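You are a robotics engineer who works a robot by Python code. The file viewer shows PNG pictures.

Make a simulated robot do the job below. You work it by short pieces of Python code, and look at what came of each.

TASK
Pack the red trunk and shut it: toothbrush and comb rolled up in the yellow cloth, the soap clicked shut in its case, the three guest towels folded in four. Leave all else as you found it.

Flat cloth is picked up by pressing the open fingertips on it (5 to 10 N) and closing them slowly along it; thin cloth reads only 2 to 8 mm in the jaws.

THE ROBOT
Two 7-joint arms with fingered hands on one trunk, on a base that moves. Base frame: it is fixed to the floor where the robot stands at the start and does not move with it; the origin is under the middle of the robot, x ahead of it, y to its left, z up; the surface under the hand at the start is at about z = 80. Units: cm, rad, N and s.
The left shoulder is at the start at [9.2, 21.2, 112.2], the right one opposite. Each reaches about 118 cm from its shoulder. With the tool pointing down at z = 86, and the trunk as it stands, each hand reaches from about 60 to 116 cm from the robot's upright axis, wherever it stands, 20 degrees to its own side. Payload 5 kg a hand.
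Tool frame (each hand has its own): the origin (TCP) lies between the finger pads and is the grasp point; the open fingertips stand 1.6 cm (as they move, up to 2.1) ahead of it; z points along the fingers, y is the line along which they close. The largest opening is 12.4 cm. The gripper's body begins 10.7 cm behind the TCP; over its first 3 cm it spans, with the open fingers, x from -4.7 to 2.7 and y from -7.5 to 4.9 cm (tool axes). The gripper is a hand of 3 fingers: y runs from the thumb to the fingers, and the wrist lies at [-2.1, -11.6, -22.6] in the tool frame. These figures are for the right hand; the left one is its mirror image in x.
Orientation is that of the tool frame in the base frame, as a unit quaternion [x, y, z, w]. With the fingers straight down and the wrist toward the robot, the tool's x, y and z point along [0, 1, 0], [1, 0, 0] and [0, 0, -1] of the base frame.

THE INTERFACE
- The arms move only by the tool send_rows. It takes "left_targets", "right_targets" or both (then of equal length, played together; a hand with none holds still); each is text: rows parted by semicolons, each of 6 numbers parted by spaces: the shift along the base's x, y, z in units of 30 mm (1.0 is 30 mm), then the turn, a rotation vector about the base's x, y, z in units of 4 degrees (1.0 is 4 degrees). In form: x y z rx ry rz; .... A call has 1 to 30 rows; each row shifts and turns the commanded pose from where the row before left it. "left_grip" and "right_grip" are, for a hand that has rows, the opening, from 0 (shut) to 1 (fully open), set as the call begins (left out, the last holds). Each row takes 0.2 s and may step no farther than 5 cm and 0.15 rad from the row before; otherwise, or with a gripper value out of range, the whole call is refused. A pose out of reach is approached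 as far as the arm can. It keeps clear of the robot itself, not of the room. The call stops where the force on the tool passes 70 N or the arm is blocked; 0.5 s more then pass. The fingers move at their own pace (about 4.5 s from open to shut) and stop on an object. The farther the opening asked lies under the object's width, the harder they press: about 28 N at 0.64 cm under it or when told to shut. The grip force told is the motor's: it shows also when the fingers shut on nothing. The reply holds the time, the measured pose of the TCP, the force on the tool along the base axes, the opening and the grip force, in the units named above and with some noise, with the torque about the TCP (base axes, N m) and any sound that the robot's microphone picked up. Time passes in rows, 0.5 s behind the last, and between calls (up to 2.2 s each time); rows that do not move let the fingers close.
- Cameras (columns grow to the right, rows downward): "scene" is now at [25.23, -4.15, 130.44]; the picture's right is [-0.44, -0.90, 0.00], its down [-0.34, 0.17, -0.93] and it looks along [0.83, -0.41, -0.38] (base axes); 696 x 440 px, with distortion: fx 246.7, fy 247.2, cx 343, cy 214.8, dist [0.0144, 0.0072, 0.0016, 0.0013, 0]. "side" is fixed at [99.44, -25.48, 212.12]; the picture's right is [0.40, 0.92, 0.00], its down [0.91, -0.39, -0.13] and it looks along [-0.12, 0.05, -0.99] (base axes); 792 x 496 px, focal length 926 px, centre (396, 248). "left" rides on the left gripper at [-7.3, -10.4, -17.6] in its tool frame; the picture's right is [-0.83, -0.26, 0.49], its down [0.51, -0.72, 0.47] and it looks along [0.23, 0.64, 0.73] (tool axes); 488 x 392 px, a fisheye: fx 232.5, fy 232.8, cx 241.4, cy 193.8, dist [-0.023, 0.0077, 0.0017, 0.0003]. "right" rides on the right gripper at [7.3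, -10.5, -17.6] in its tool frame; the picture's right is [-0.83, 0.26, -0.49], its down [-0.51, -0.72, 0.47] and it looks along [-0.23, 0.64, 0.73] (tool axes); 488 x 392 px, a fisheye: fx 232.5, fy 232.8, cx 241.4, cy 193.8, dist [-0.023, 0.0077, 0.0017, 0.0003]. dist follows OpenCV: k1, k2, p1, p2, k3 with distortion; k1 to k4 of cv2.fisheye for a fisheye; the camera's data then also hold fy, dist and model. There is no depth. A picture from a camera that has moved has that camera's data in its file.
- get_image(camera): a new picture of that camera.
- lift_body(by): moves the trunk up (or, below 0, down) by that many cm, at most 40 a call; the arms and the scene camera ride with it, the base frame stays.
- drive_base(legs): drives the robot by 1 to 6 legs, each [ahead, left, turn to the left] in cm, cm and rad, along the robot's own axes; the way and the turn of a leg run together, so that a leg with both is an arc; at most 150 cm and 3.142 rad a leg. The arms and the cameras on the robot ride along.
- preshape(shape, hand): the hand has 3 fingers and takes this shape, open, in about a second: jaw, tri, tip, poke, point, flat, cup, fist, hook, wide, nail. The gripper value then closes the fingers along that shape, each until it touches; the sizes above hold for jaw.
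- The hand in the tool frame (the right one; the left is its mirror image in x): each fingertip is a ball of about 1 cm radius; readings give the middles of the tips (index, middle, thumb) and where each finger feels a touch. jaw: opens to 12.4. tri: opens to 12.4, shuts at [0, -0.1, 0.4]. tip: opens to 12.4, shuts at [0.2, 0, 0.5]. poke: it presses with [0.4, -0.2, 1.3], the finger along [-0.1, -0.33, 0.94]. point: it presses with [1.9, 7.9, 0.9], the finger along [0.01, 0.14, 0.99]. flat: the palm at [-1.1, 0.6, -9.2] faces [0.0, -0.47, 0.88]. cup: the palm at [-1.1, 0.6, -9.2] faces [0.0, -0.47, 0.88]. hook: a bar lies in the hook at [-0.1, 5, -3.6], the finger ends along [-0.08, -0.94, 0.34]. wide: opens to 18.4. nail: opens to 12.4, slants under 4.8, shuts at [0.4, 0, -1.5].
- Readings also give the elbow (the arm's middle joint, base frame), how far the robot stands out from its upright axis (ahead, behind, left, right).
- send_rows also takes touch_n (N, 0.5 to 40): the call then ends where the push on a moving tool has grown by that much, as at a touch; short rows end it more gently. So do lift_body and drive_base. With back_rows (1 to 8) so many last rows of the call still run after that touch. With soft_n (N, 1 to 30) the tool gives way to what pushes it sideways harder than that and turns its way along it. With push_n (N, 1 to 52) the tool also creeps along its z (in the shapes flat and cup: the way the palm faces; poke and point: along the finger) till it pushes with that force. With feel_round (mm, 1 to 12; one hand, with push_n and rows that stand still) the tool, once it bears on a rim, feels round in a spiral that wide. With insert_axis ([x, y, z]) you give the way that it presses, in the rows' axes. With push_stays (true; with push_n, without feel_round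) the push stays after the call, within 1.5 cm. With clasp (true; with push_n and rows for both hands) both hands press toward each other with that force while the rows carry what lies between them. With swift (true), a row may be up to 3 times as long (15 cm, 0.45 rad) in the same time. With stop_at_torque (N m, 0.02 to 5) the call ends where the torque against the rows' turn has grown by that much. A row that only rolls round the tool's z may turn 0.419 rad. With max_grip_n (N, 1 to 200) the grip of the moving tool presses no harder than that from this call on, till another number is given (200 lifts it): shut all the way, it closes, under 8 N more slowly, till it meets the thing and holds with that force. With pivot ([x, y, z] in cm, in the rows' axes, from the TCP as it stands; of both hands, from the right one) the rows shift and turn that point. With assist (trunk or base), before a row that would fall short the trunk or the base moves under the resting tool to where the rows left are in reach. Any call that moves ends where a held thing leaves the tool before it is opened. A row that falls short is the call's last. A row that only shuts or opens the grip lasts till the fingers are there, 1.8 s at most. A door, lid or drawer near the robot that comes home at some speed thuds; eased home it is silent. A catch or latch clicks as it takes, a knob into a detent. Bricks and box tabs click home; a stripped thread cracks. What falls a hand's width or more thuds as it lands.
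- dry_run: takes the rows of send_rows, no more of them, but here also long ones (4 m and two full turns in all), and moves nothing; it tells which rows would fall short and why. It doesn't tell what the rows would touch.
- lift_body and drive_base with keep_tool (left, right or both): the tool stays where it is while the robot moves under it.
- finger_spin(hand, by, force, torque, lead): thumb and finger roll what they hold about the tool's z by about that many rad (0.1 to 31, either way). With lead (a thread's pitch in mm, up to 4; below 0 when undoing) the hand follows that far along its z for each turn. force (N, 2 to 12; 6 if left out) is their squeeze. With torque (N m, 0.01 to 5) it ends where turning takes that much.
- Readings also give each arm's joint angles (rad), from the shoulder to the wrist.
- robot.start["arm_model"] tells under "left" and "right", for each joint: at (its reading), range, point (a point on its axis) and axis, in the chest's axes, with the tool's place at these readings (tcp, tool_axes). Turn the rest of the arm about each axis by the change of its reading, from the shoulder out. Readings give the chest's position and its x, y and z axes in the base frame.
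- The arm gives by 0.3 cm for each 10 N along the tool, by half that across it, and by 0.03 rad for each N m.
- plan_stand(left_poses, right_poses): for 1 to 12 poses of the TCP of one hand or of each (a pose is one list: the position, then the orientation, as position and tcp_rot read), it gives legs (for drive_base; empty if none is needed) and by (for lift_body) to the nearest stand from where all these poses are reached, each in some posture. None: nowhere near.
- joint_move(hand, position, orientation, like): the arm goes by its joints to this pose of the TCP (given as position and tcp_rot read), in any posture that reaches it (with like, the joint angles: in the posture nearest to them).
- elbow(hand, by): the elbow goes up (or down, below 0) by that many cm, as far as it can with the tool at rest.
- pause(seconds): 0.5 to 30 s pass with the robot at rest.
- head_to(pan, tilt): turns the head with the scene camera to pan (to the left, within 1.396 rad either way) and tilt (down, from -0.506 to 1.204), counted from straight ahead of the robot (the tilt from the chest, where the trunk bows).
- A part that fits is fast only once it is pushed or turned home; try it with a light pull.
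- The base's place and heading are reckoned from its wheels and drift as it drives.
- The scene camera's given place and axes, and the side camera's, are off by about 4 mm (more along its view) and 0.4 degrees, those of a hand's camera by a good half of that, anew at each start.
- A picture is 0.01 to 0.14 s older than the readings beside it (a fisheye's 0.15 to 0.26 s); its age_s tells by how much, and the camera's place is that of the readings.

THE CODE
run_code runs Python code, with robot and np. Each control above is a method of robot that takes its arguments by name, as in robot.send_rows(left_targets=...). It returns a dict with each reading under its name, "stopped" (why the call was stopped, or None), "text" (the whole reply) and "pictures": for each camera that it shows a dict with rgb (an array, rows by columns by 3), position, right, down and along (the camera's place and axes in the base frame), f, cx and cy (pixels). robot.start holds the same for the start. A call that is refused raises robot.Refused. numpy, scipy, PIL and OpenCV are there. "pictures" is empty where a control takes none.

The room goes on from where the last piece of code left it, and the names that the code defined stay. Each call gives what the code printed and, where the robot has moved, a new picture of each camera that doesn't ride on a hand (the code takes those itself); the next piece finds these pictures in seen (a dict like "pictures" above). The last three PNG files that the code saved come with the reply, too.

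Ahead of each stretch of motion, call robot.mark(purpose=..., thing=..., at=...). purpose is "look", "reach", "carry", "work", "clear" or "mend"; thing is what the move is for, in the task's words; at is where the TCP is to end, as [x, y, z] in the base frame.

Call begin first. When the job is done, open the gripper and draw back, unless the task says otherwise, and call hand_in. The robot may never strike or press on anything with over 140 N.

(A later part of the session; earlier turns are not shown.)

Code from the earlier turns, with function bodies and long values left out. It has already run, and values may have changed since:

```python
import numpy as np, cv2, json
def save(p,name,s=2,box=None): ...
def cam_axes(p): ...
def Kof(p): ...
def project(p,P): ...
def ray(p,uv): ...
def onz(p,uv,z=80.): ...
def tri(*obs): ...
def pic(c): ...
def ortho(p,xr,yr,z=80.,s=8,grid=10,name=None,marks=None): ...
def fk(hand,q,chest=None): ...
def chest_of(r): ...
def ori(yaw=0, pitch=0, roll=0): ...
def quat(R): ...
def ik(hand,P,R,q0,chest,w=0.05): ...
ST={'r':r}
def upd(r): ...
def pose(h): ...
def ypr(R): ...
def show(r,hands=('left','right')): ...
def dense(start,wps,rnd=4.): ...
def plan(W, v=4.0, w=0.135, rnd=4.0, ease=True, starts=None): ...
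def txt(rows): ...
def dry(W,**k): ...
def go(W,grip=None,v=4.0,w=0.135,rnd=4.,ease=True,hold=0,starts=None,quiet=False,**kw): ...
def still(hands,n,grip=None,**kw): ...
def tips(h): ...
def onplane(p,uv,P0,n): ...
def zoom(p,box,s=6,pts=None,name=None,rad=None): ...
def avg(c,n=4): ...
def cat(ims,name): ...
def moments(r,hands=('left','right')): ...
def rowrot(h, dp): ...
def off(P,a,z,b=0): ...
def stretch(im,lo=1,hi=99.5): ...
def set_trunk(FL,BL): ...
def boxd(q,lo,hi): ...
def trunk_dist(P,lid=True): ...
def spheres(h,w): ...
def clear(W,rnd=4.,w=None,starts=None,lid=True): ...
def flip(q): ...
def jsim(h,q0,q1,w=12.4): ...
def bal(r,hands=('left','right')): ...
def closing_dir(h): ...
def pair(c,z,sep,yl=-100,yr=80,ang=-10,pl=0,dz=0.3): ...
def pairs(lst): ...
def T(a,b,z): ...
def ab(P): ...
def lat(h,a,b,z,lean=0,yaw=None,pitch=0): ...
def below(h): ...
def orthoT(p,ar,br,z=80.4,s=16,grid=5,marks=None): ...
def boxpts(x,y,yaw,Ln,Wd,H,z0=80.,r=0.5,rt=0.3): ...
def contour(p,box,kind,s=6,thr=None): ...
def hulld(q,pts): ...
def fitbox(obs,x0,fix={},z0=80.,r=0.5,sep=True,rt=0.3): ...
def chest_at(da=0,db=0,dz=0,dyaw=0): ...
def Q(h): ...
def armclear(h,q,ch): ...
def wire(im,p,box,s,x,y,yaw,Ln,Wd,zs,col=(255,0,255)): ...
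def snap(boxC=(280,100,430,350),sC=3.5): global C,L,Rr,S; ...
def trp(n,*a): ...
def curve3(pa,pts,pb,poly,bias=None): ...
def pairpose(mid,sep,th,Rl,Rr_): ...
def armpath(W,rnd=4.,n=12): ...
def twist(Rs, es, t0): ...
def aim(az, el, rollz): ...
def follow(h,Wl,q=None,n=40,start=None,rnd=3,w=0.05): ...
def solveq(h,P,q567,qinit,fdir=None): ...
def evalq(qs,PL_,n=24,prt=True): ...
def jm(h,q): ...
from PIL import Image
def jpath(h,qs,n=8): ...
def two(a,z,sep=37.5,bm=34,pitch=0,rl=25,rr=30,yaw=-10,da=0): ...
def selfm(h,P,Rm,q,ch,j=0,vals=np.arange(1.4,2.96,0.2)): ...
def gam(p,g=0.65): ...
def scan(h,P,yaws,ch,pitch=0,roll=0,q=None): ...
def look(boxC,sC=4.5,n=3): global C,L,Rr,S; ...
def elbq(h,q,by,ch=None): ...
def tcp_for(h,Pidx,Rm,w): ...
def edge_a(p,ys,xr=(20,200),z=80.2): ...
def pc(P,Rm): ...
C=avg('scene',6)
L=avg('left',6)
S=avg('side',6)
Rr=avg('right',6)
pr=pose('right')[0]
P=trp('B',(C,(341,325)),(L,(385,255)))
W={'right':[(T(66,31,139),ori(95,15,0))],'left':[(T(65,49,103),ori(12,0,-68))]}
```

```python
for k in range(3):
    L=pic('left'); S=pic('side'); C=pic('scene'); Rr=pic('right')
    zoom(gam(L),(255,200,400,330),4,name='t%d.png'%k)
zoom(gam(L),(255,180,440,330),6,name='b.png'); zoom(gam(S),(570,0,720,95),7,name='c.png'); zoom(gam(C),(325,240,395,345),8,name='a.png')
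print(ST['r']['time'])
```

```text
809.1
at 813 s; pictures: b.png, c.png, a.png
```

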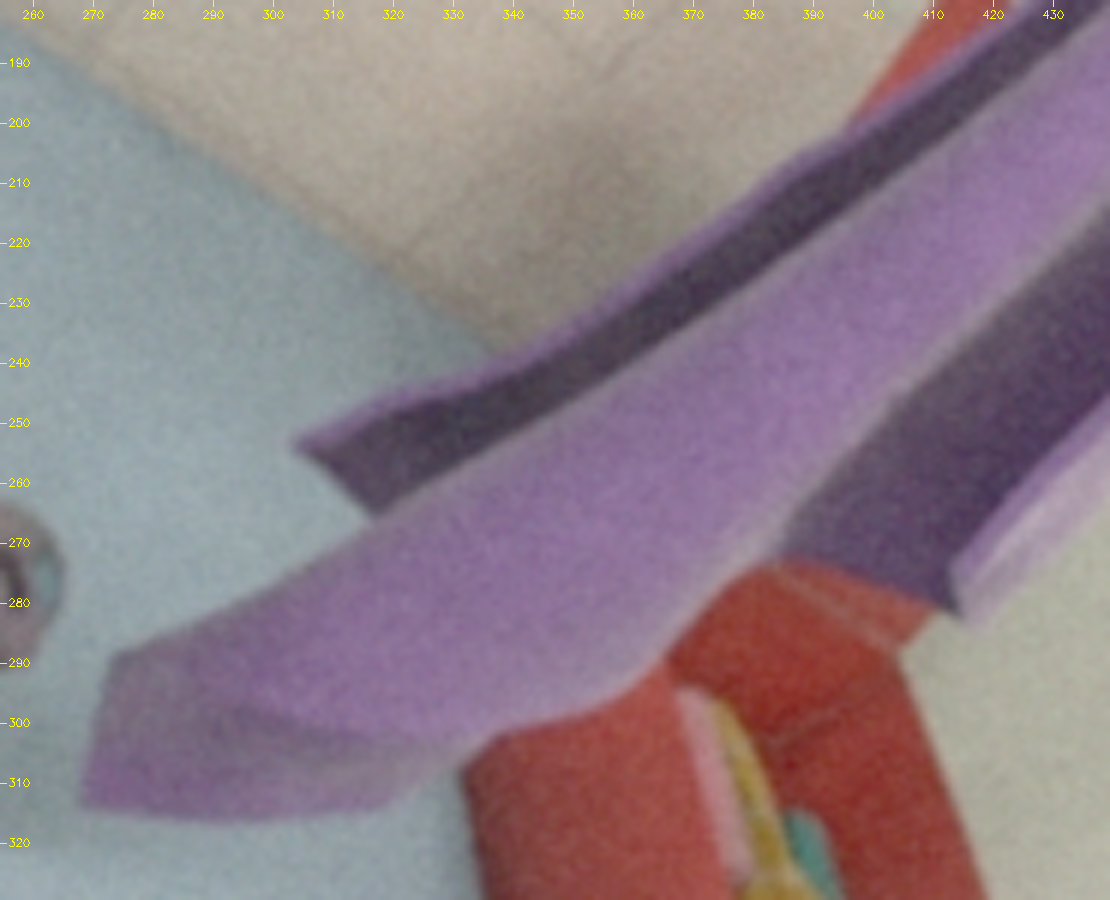

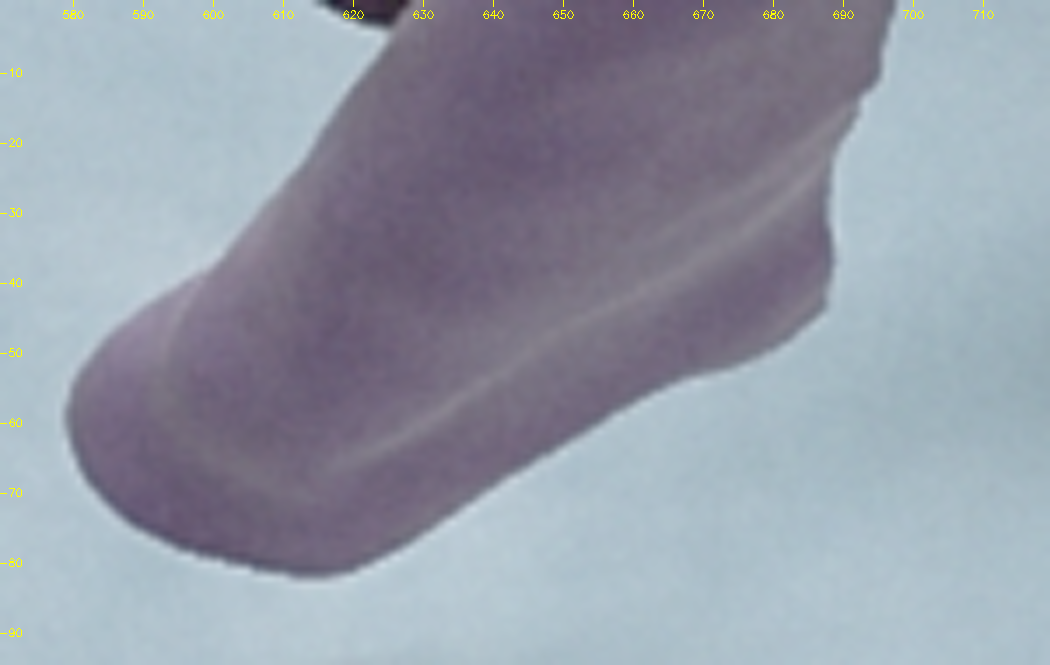

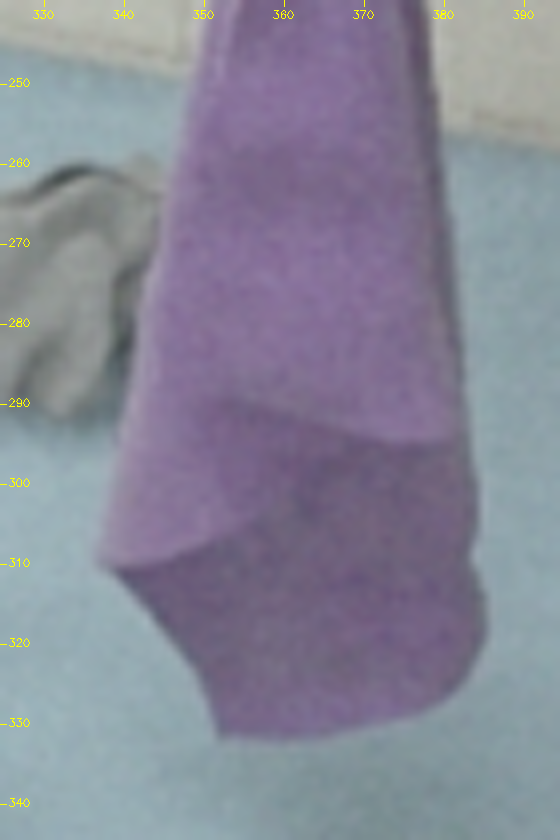

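```python
PB=trp('B',(L,(303.5,253.5)),(S,(687.5,43))); print(np.linalg.norm(PB-pose('right')[0]))
trp('ridge',(L,(273,289)),(C,(337,310)))
trp('C',(L,(268,313)),(C,(352,331.5)))
for uv in ((675,52),(660,56),(640,69),(615,82)): print(uv,ab(onz(S,uv,99.5).ravel()))
def purple(p):
    g=cv2.GaussianBlur(p['rgb'],(3,3),0).astype(int); return ((g[...,0]>g[...,1]+6)&(g[...,2]>g[...,1]+8))
ims=[]
for k in range(8):
    robot.pause(seconds=0.5) if False else None
    l=pic('left'); ims.append(gam(l)['rgb'][220:330,255:370])
Image.fromarray(cv2.resize(np.r_[np.concatenate(ims[:4],1),np.concatenate(ims[4:],1)],None,fx=3,fy=3)).save('a.png')
```

```text
B [71.5 36.9] 100.7 [0.13 0.13]
39.107825555072914
ridge [66.9 39.3] 96.9 [0.37 0.37]
C [67.  34.3] 90.0 [0.06 0.06]
(675, 52) [72.  35.6]
(660, 56) [72.1 33.6]
(640, 69) [73.2 30.7]
(615, 82) [74.1 27.2]
at 816 s; pictures: a.png
```

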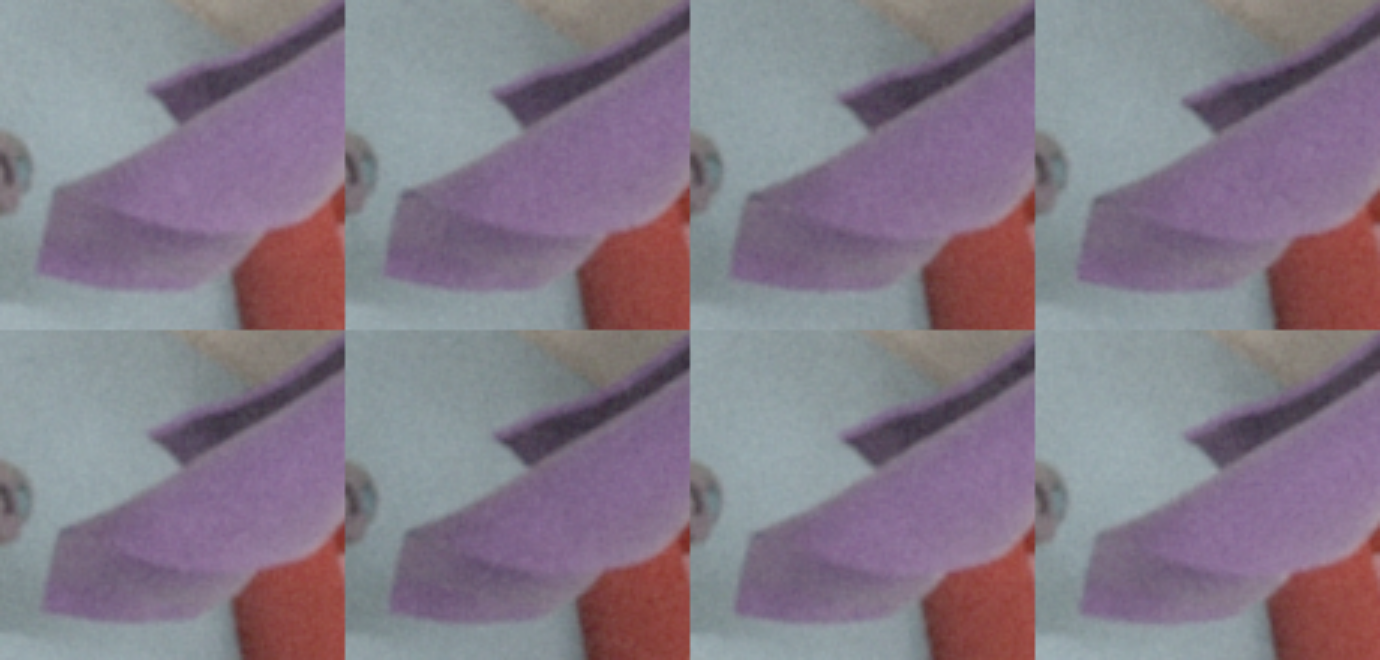

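```python
L0=avg('left',4)
Rg=ori(-28,0,-60)
W={'left':[pc(T(71.0,41.2,102.2),Rg)]}
print(follow('left',W['left']+[pc(T(71.6,35,102.2),Rg)],n=5).round(1))
r=go(W,w=0.1,v=2,grip={'left':3.2},hold=2)
L=avg('left',4); S=avg('side',3); C=avg('scene',3)
zoom(gam(L),(200,170,380,320),6,name='b.png'); zoom(gam(L0),(255,200,400,330),6,name='c.png'); zoom(gam(C),(300,240,395,345),8,name='a.png')
```

```text
[[  0.    0.6   1.3  -0.8   1.9   2.8   0.   -0.3   0.   22.8  80.5 124. ]
 [  0.5   0.9   1.2  -1.1   1.7   2.5  -0.4  -0.1   0.   29.6  77.3 122.4]
 [  1.    1.1   1.   -1.1   1.5   2.4  -0.8  -0.2   0.   37.3  71.5 120.2]
 [  1.5   1.1   1.   -1.2   1.5   2.4  -0.8  -0.1   0.   38.4  70.4 119.8]
 [  2.    1.2   1.   -1.2   1.5   2.3  -0.7  -0.1   0.   39.4  69.4 119.6]]
t 819.7 stopped: None
  left [77.17, 28.51, 102.42] ypr [-28.1  -0.2 -60.1] F [-0.6, 0.2, 0.0] w 3.25 gf 0.1 elb [37.09, 70.9, 118.32]
  > left_mean force: [-0.79, 0.22, 0.0]
  > right_mean force: [-0.01, 0.16, -1.0]
  > left joints allow a turn about the tool's z of: [1.571, -2.793]
at 820 s; pictures: scene, side, b.png, c.png, a.png
```

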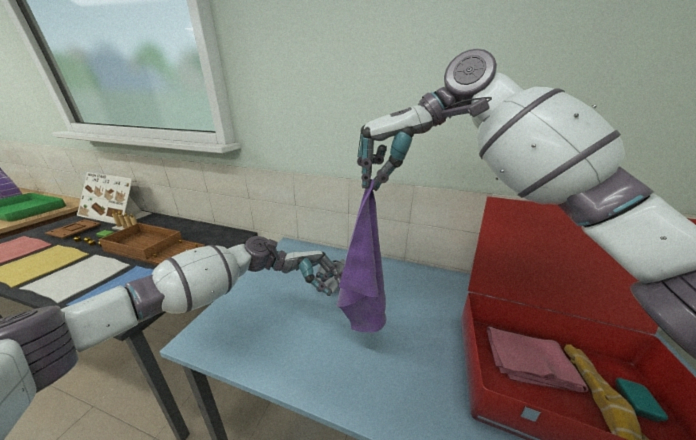

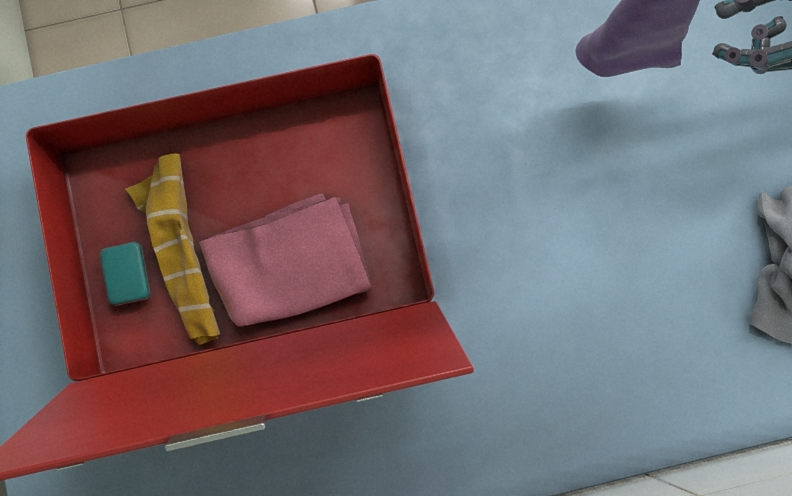

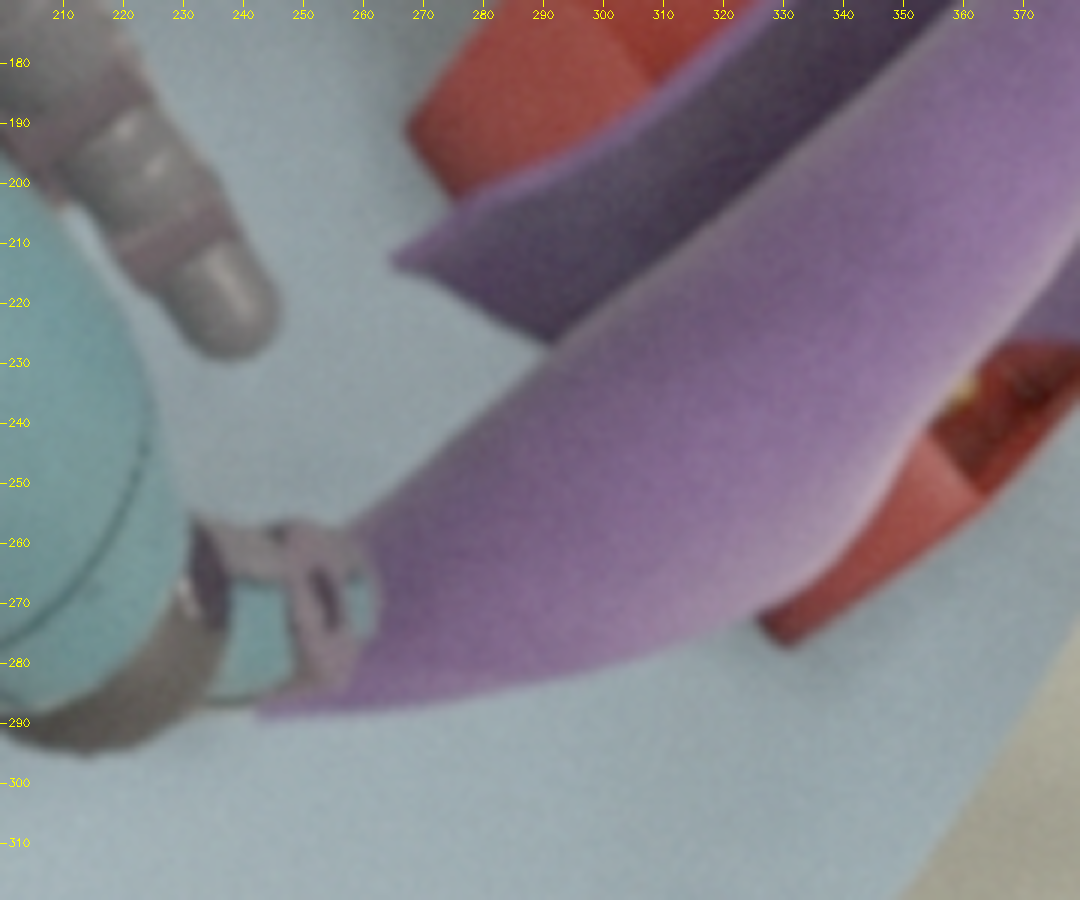

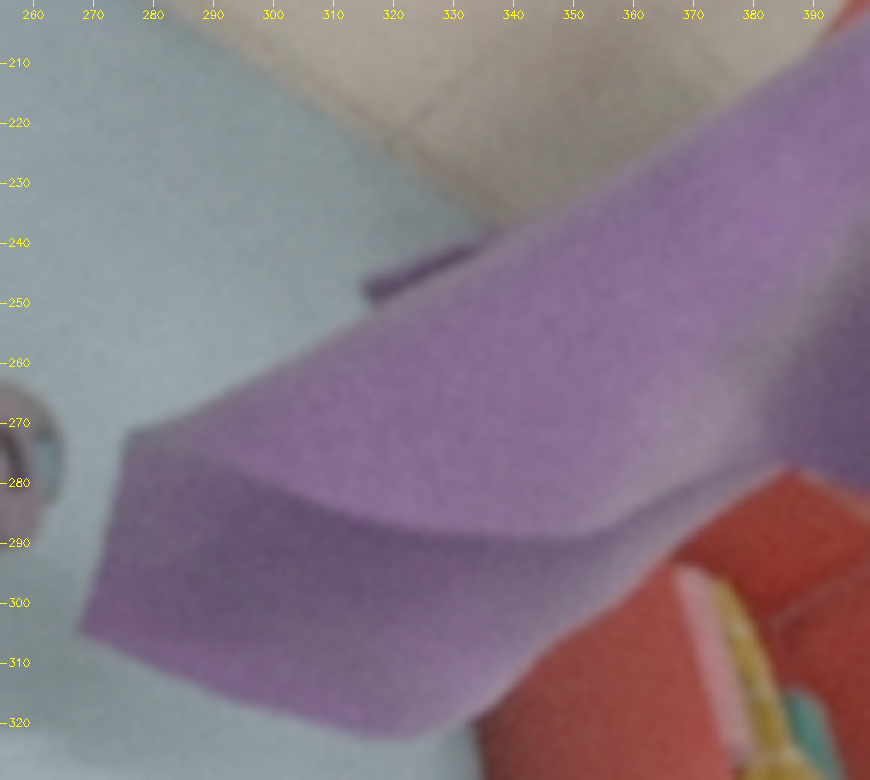

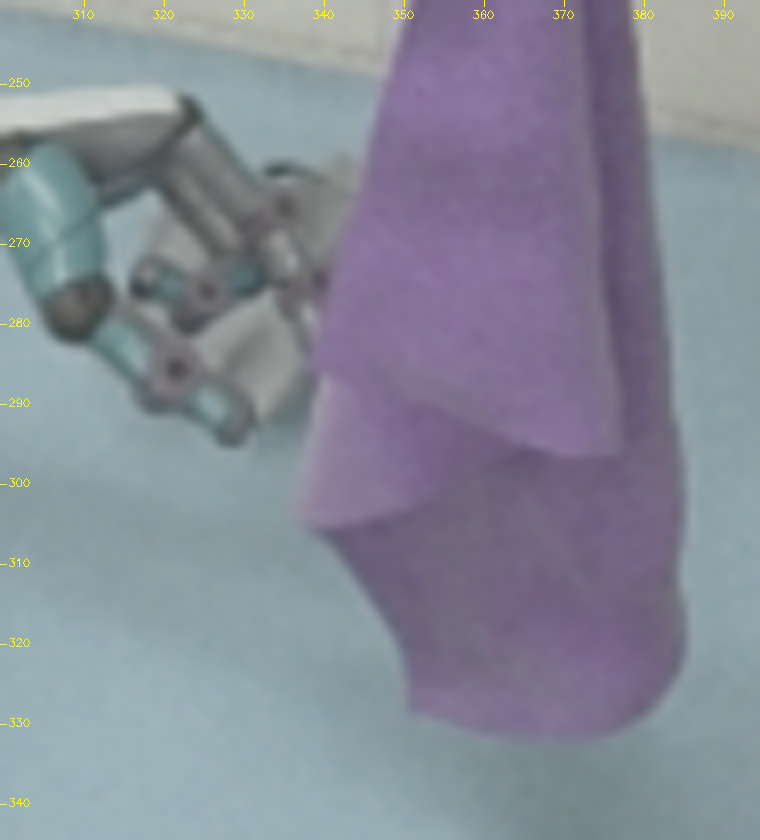

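```python
import time
def track(n,boxL,boxS,sL=3,sS=3,skip=1):
    out=[];fr=[]
    for k in range(n):
        l=pic('left'); s=pic('side'); out.append((l,s))
        for j in range(skip): pic('side')
        a=cv2.resize(gam(l)['rgb'][boxL[1]:boxL[3],boxL[0]:boxL[2]],None,fx=sL,fy=sL,interpolation=cv2.INTER_CUBIC)
        b=cv2.resize(gam(s)['rgb'][boxS[1]:boxS[3],boxS[0]:boxS[2]],(a.shape[1],int((boxS[3]-boxS[1])*a.shape[1]/(boxS[2]-boxS[0]))),interpolation=cv2.INTER_CUBIC)
        fr.append(np.r_[a,b])
    m=(n+1)//2; Image.fromarray(np.r_[np.concatenate(fr[:m],1),np.concatenate(fr[m:],1)]).save('a.png'); return out
obs=track(12,(220,180,320,290),(640,0,740,90),sL=2.6,skip=4)
res=[]
for l,s in obs:
    m=purple(s); m[:, :650]=0; m[100:]=0; m[:,712:]=0; ys,xs=np.nonzero(m); k=np.argmax(xs*0.7+ys*0.7); sB=(xs[k],ys[k])
    m2=purple(l); m2[:,:250]=0; m2[:,320:]=0; m2[:185]=0; m2[245:]=0; ys,xs=np.nonzero(m2); k=np.argmax(-xs*1.0-ys*0.45); lB=(xs[k],ys[k])
    X,e=tri((l,lB),(s,sB)); print(sB,lB,ab(X),X[2].round(1),e)
```

```text
(np.int64(678), np.int64(56)) (np.int64(265), np.int64(226)) [72.9 35.3] 100.8 [0.12 0.12]
(np.int64(679), np.int64(55)) (np.int64(265), np.int64(225)) [72.9 35.4] 101.0 [0.07 0.07]
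(np.int64(679), np.int64(55)) (np.int64(265), np.int64(226)) [72.8 35.4] 100.9 [0.11 0.11]
(np.int64(679), np.int64(56)) (np.int64(264), np.int64(226)) [72.9 35.4] 100.8 [0.11 0.11]
(np.int64(679), np.int64(55)) (np.int64(264), np.int64(226)) [72.8 35.4] 100.8 [0.06 0.06]
(np.int64(679), np.int64(56)) (np.int64(264), np.int64(226)) [72.9 35.4] 100.8 [0.11 0.11]
(np.int64(679), np.int64(55)) (np.int64(264), np.int64(226)) [72.8 35.4] 100.8 [0.06 0.06]
(np.int64(680), np.int64(54)) (np.int64(265), np.int64(225)) [72.8 35.5] 101.1 [0.06 0.06]
(np.int64(680), np.int64(54)) (np.int64(264), np.int64(226)) [72.8 35.5] 101.0 [0.05 0.05]
(np.int64(680), np.int64(55)) (np.int64(264), np.int64(226)) [72.8 35.5] 100.9 [0.1 0.1]
(np.int64(679), np.int64(56)) (np.int64(265), np.int64(225)) [72.9 35.3] 101.0 [0.12 0.12]
(np.int64(679), np.int64(56)) (np.int64(264), np.int64(226)) [72.9 35.4] 100.8 [0.11 0.11]
at 821 s; pictures: a.png
```

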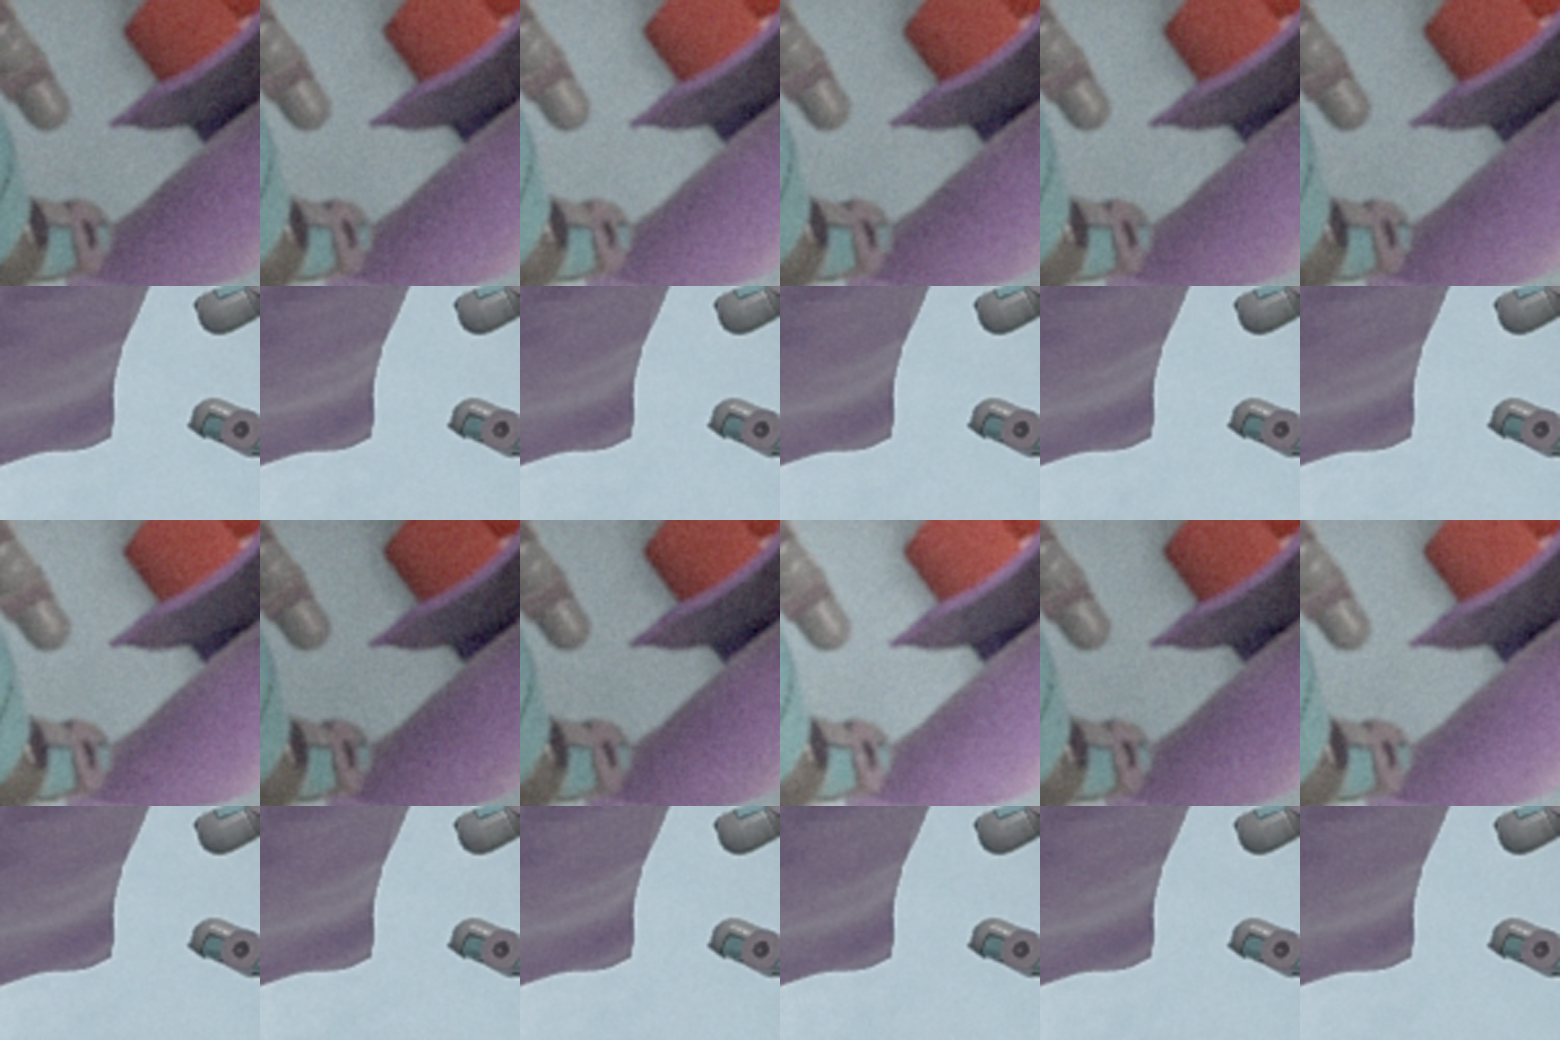

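```python
tp=tips('left'); print(project(obs[0][1],tp).round(0))
Rg=ori(-30,0,-60)
W={'left':[pc(T(72.8,38.5,102.3),Rg),pc(T(72.7,34.0,102.3),Rg)]}
r=go(W,w=0.1,v=1.0,grip={'left':3.7},hold=4,rnd=1.5)
L=avg('left',4); S=avg('side',3); C=avg('scene',3); tp=tips('left')
zoom(gam(L),(200,170,330,300),7,name='b.png'); zoom(gam(S),(620,0,730,90),8,pts=tp,name='c.png'); zoom(gam(C),(300,240,395,345),8,name='a.png')
```

```text
[[721.  45.]
 [777.  21.]
 [724.   5.]]
t 823.7 stopped: None
  left [77.75, 21.19, 102.5] ypr [-29.9   0.2 -59.9] F [-0.8, 0.6, 0.4] w 3.71 gf 0.0 elb [40.19, 67.4, 117.22]
  > left_mean force: [-0.72, 0.54, 0.3]
  > right_mean force: [-0.16, 0.11, -0.94]
  > left joints allow a turn about the tool's z of: [1.745, -2.793]
at 825 s; pictures: scene, side, b.png, c.png, a.png
```

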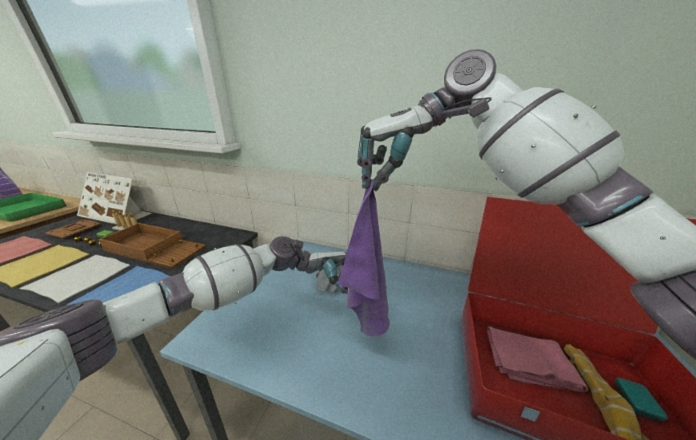

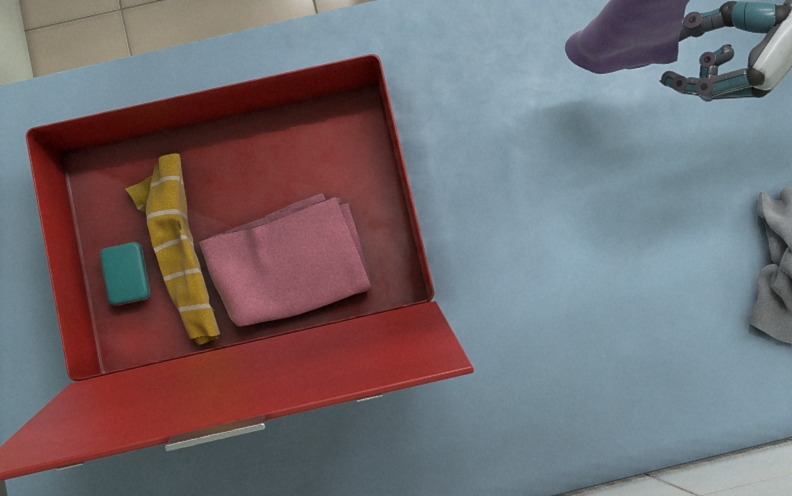

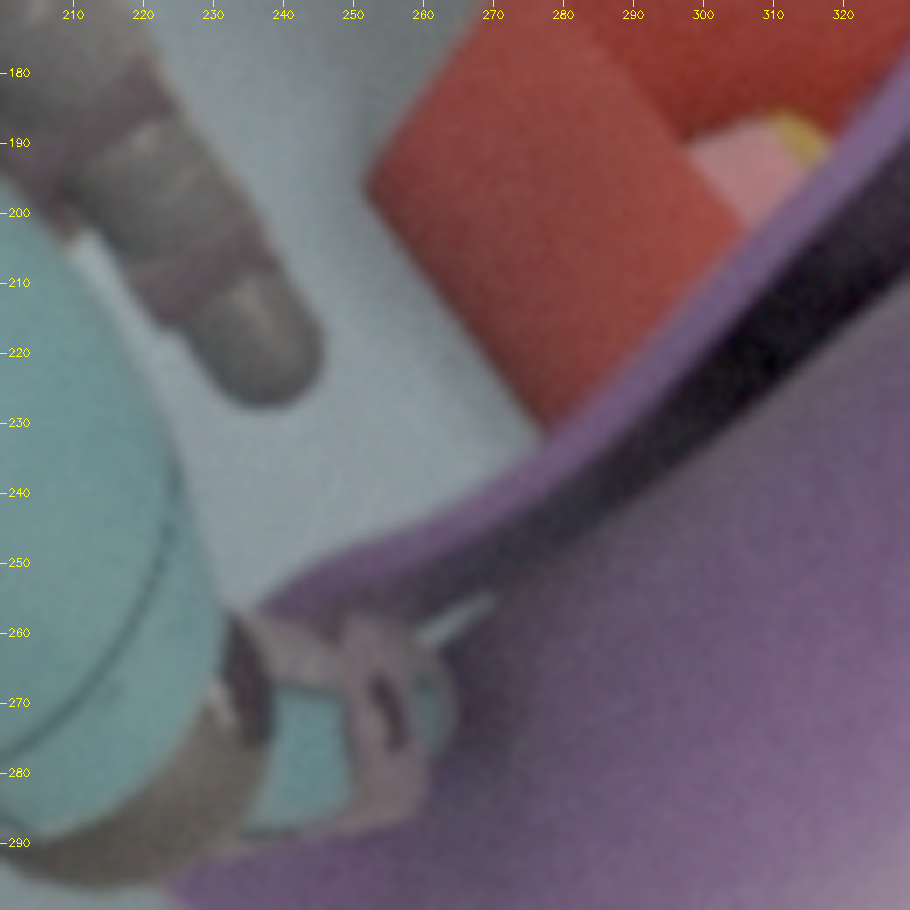

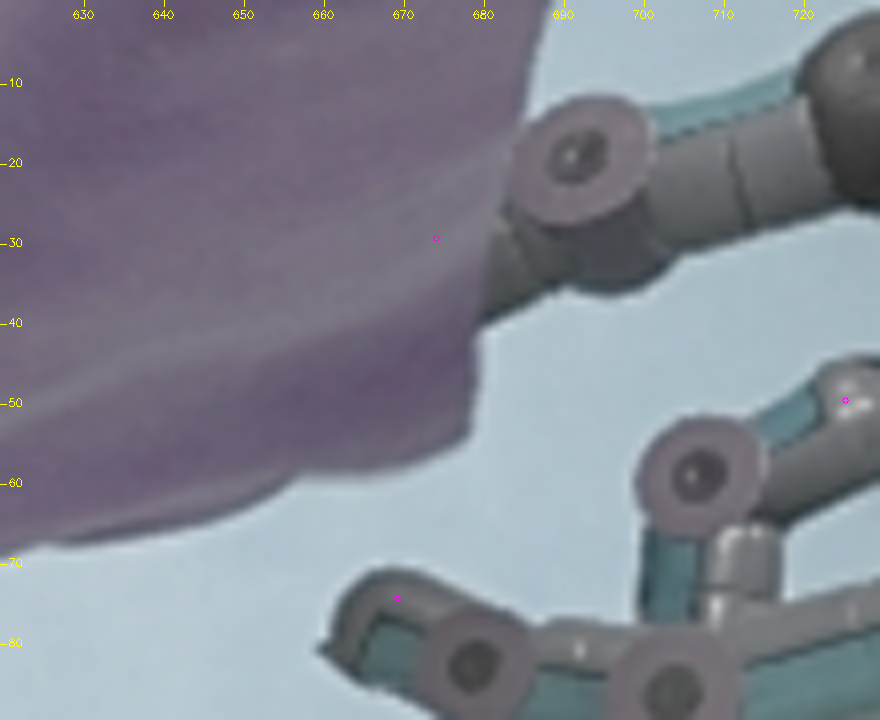

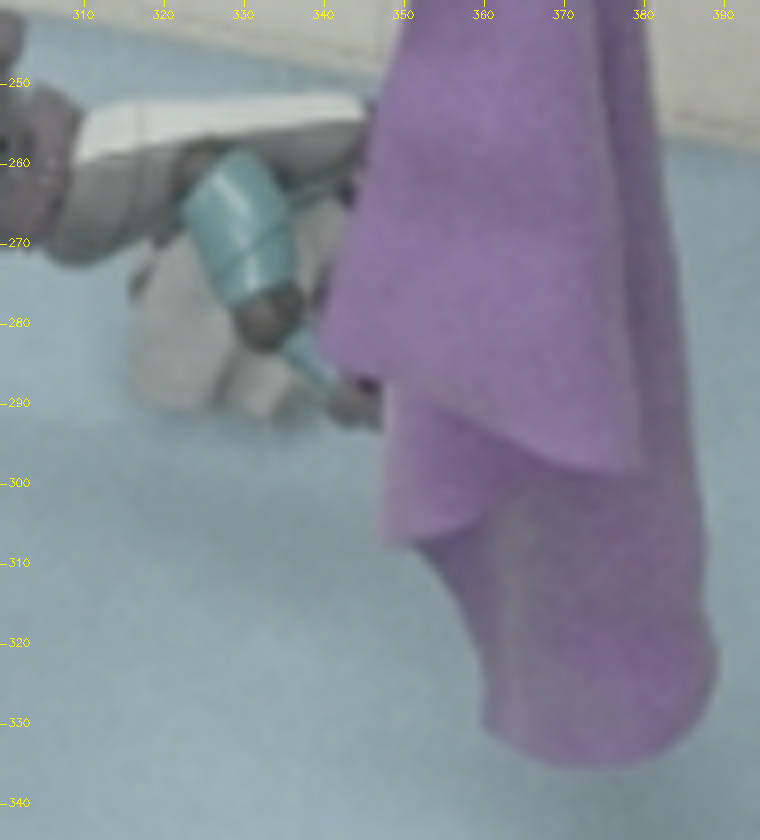

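```python
PB=trp('B',(L,(233,259)),(S,(678,52)))
p,Rm=pose('left'); cen=p+0.43*Rm[:,2]; print(ab(cen),cen[2].round(1))
tgt=PB+T(0,-1.85,1.6); d=tgt-cen; print(ab(d),d[2].round(1))
d=np.clip(d,-1.2,1.2)
r=go({'left':[(p+d,Rm)]},v=0.6)
r=still(('left',),8,grip={'left':0},max_grip_n=20)
L=avg('left',3); S=avg('side',3); tp=tips('left')
zoom(gam(L),(200,170,330,300),7,name='b.png'); zoom(gam(S),(620,0,730,90),8,pts=tp,name='c.png')
```

```text
B [72.3 35.2] 101.1 [0.29 0.29]
[72.8 34. ] 102.3
[-0.5 -0.7] 0.4
t 827.1 stopped: None
  left [77.14, 20.62, 102.87] ypr [-29.9   0.1 -59.7] F [-0.7, 0.1, -0.2] w 3.71 gf 0.0 elb [39.99, 67.61, 117.32]
  > left joints allow a turn about the tool's z of: [1.745, -2.967]
t 830.9 stopped: None
  left [77.16, 20.63, 102.86] ypr [-29.8   0.1 -59.9] F [-0.7, 0.2, -0.2] w 0.0 gf 19.9 elb [39.99, 67.61, 117.32]
  > left_mean force: [-0.65, 0.17, -0.16]
  > right_mean force: [-0.14, 0.11, -0.91]
  > left joints allow a turn about the tool's z of: [1.745, -2.967]
at 831 s; pictures: scene, side, b.png, c.png
```

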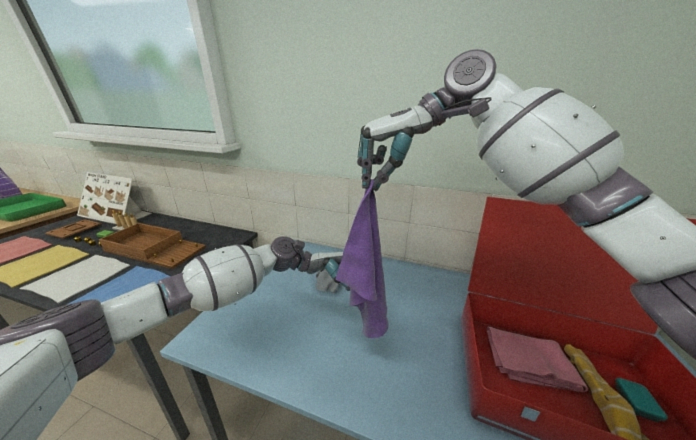

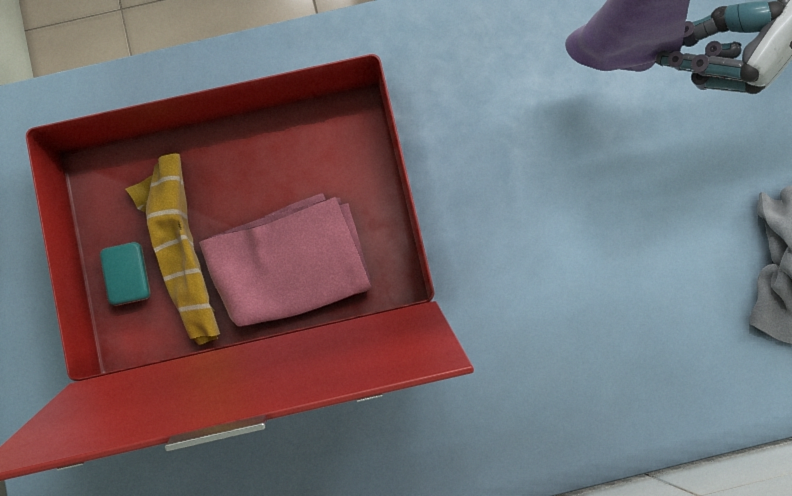

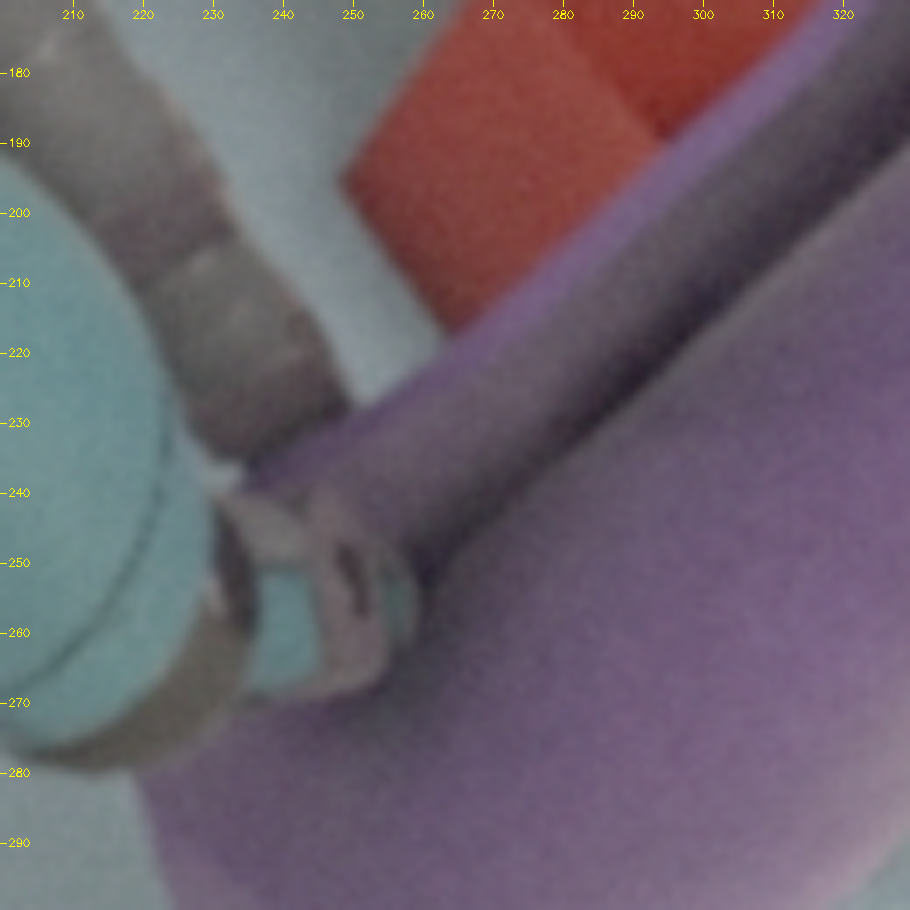

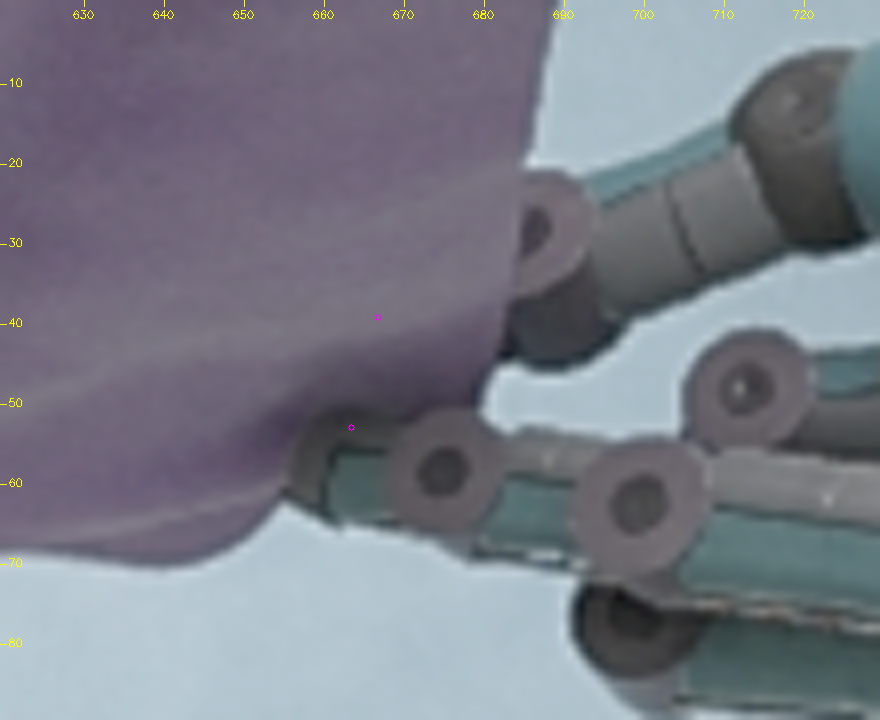

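```python
def twoA(b,z,sep=37.2,am=72,pitch=0,rl=-8,rr=-25,db=0):
    # edge along a: right hand near, left hand far; pitch>0: fingers point toward +b
    return ((T(am+sep/2,b+db,z),ori(-100,-pitch,rl)),(T(am-sep/2,b-db,z+0.3),ori(80,pitch,rr)))
W=pairs([((T(82,40,108),ori(-62,0,-35)),(T(59,35,128),ori(88,7,-12))),twoA(43,114,36.5)])
for h in W: print(follow(h,W[h],n=5).round(1))
pL,_=dense(pose('left'),W['left']); pR,_=dense(pose('right'),W['right']); print(np.linalg.norm(pL-pR,axis=1)[::20].round(1))
Wall=pairs([((T(82,40,108),ori(-62,0,-35)),(T(59,35,128),ori(88,7,-12))),twoA(43,114,36.5),twoA(42,107),twoA(34,100.5),twoA(22,90),twoA(12,85),twoA(17,90),twoA(26,90.5),twoA(35,83.3,pitch=-8)])
d=dry(Wall); print(clear(Wall,w=0),armpath(Wall))
```

```text
[[  0.    1.1   0.9  -1.1   1.5   2.2  -0.8  -0.    0.   40.   67.6 117.3]
 [  0.5   1.3   0.8  -1.1   1.2   2.2  -1.1  -0.3   0.   46.5  61.8 120.5]
 [  1.    1.5   0.6  -1.2   0.8   2.1  -1.4  -0.6   0.   52.5  53.7 125.7]
 [  1.5   1.6   0.4  -1.2   0.4   2.   -1.7  -1.1   0.   56.1  44.1 131.2]
 [  2.    1.7   0.2  -1.1   0.2   1.7  -1.7  -1.6   1.7  57.   36.7 136.1]]
[[  0.    1.7   0.3  -0.9   1.4   1.9  -1.5  -0.6   0.   47.7 -23.7 133.1]
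 [  0.5   1.6   0.4  -1.    1.7   1.8  -1.3  -0.5   0.   46.6 -25.7 130.6]
 [  1.    1.6   0.4  -1.    1.8   1.5  -1.3  -0.3   0.   46.1 -26.2 128.7]
 [  1.5   1.5   0.3  -1.2   2.    1.2  -1.2  -0.1   0.   46.7 -23.7 126.1]
 [  2.    1.5   0.2  -1.3   2.    0.9  -1.3   0.    0.   47.4 -19.4 123. ]]
[36.8 34.5 32.6 31.4 30.8 30.6 30.5 31.  32.2 34.1 36.5]
30 rows: left hand would fall short: row 10, 11, 12, 13, 19, 20, 21, 22, 27, 28, 29, 30 (row 10: the arm would meet the other arm; short by 0.6 cm and 0.035 rad; the last pose is in reach with the trunk moved by -10.0 cm; with assist the robot looks for a place from which the rows are in reach)
right hand would fall short: row 11 (row 11: the arm would meet the other arm; short by 2.0 cm and 0.035 rad; another posture of the arm reaches the last pose; with assist the robot looks for a place from which the rows are in reach)
left fingertips at the last pose, as now bent (base frame): [[94.6, 18.1, 82.9], [97.7, 19.6, 90.1], [95.4, 20.0, 82.7]]
right fingertips at the last pose, as now bent (base frame): [[58.7, 25.8, 82.8], [57.0, 26.3, 90.6], [58.8, 24.0, 83.5]]
{'left': (3.7, 9, 9.0), 'right': (4.7, 9, 9.0)} {'left': (18.7, np.float64(9.0), 5.5, [54.0, 34.0, 120.0], [1.4, 0.1, -0.8, 0.2, 1.6, -1.4, -1.8]), 'right': (14.2, np.float64(5.9), 0.0, [38.0, -25.0, 109.0], [1.2, 0.4, -1.5, 1.9, 0.6, -1.0, -0.1])}
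at 834 s; pictures: scene, side
```

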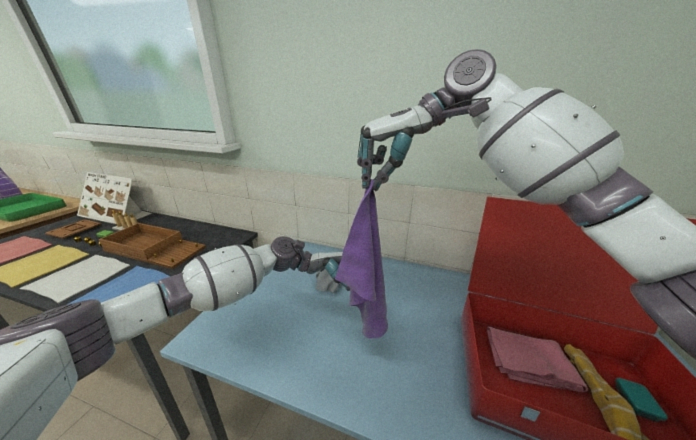

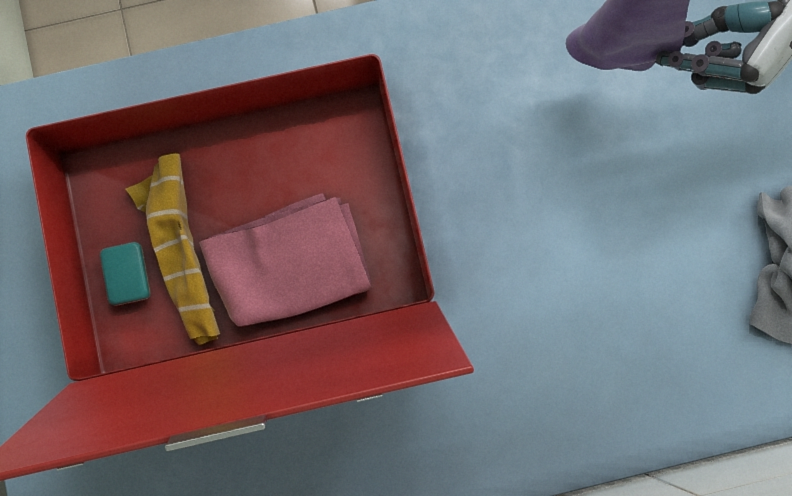

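```python
PSI=32; e_=T(np.cos(np.radians(PSI)),np.sin(np.radians(PSI)),0); n_=T(np.sin(np.radians(PSI)),-np.cos(np.radians(PSI)),0)
O_=T(50.5,31,0)
def twoS(s,z,sep=37.2,pitch=0,rl=-8,rr=-25,ds=0,t=0,yl=5,yr=-10):
    # s: along the lay direction from the trailing edge; pitch>0: fingers point along +n
    m=O_+e_*(21+t)+n_*s+np.array([0,0,z])
    return ((m+e_*sep/2+n_*ds,ori(-100+PSI+yl,pitch,rl)),(m-e_*sep/2-n_*ds+np.array([0,0,.3]),ori(80+PSI+yr,-pitch,rr)))
mid=((T(79,43,108),ori(-48,0,-35)),(T(58,33,128),ori(98,7,-12)))
Wall=pairs([mid,twoS(-5,114,36.5),twoS(-4,107),twoS(4,100.5),twoS(14,92.5),twoS(21,89),twoS(17,91.5),twoS(10,90.5),twoS(2.5,83.3,pitch=-8)])
d=dry(Wall); print(clear(Wall,w=0),armpath(Wall))
for h in Wall: print(follow(h,Wall[h],n=10).round(1))
```

```text
24 rows: left hand would fall short: row 18 (row 18: the arm is stretched; short by 0.9 cm and 0.0 rad; another posture of the arm reaches the last pose; with assist the robot looks for a place from which the rows are in reach)
left fingertips at the last pose, as now bent (base frame): [[92.6, 33.5, 82.7], [95.1, 34.7, 90.1], [92.2, 35.5, 83.1]]
right fingertips at the last pose, as now bent (base frame): [[58.0, 21.2, 83.0], [56.8, 18.9, 90.5], [58.9, 19.3, 83.2]]
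{'left': (4.6, 9, 9.0), 'right': (3.9, 9, 9.0)} {'left': (19.2, np.float64(9.0), 1.8, [54.0, 38.0, 120.0], [1.4, 0.2, -1.6, 0.1, 2.2, -1.2, -1.3]), 'right': (10.1, np.float64(9.0), 0.0, [30.0, -33.0, 107.0], [1.0, 0.6, -1.3, 1.8, 1.2, -0.7, -1.0])}
[[  0.    1.1   0.9  -1.1   1.5   2.2  -0.8  -0.    0.   40.   67.6 117.3]
 [  1.    1.4   0.8  -1.2   1.2   2.1  -1.2  -0.3   0.   46.9  63.3 124.6]
 [  2.    1.5   0.9  -1.1   1.1   1.8  -1.3  -0.7   0.   46.7  65.1 129.2]
 [  3.    1.5   0.8  -1.1   1.1   1.8  -1.3  -0.8   0.   47.1  63.8 126.9]
 [  4.    1.4   0.7  -1.2   0.9   1.8  -1.2  -0.8   0.   50.2  57.8 124.1]
 [  5.    1.4   0.4  -1.2   0.6   1.8  -1.1  -0.9   0.   53.8  45.7 121.7]
 [  6.    1.5   0.1  -1.3   0.2   2.   -1.1  -1.2   0.6  55.3  33.4 123.4]
 [  7.    1.5   0.1  -1.3   0.1   2.   -1.2  -1.2   0.6  55.5  32.6 124.4]
 [  8.    1.5   0.2  -1.4   0.1   2.1  -1.2  -1.3   2.2  55.4  35.9 123.6]
 [  9.    1.4   0.2  -1.5   0.1   2.1  -1.2  -1.3   1.8  54.4  38.1 120.4]]
[[  0.    1.7   0.3  -0.9   1.4   1.9  -1.5  -0.6   0.   47.7 -23.7 133.1]
 [  1.    1.5   0.4  -1.    1.8   1.7  -1.3  -0.5   0.   45.5 -27.  127.5]
 [  2.    1.4   0.4  -1.2   2.1   1.2  -1.2  -0.5   0.   43.5 -26.6 120. ]
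 [  3.    1.3   0.4  -1.2   2.1   1.1  -1.1  -0.5   0.   40.9 -28.3 116.4]
 [  4.    1.2   0.6  -1.2   2.1   1.2  -1.   -0.7   0.   35.9 -33.8 114.6]
 [  5.    1.1   0.7  -1.2   1.9   1.3  -0.9  -1.    0.   30.5 -38.4 113.5]
 [  6.    1.1   0.8  -1.2   1.8   1.4  -0.9  -1.2   0.   28.5 -40.  113.5]
 [  7.    1.1   0.7  -1.2   1.9   1.4  -0.9  -1.1   0.   29.4 -39.1 113.4]
 [  8.    1.1   0.7  -1.3   1.9   1.2  -0.9  -1.    0.   31.  -36.2 111.1]
 [  9.    1.    0.6  -1.3   1.8   1.2  -0.7  -1.    0.   29.4 -32.2 105.6]]
at 836 s; pictures: scene, side
```

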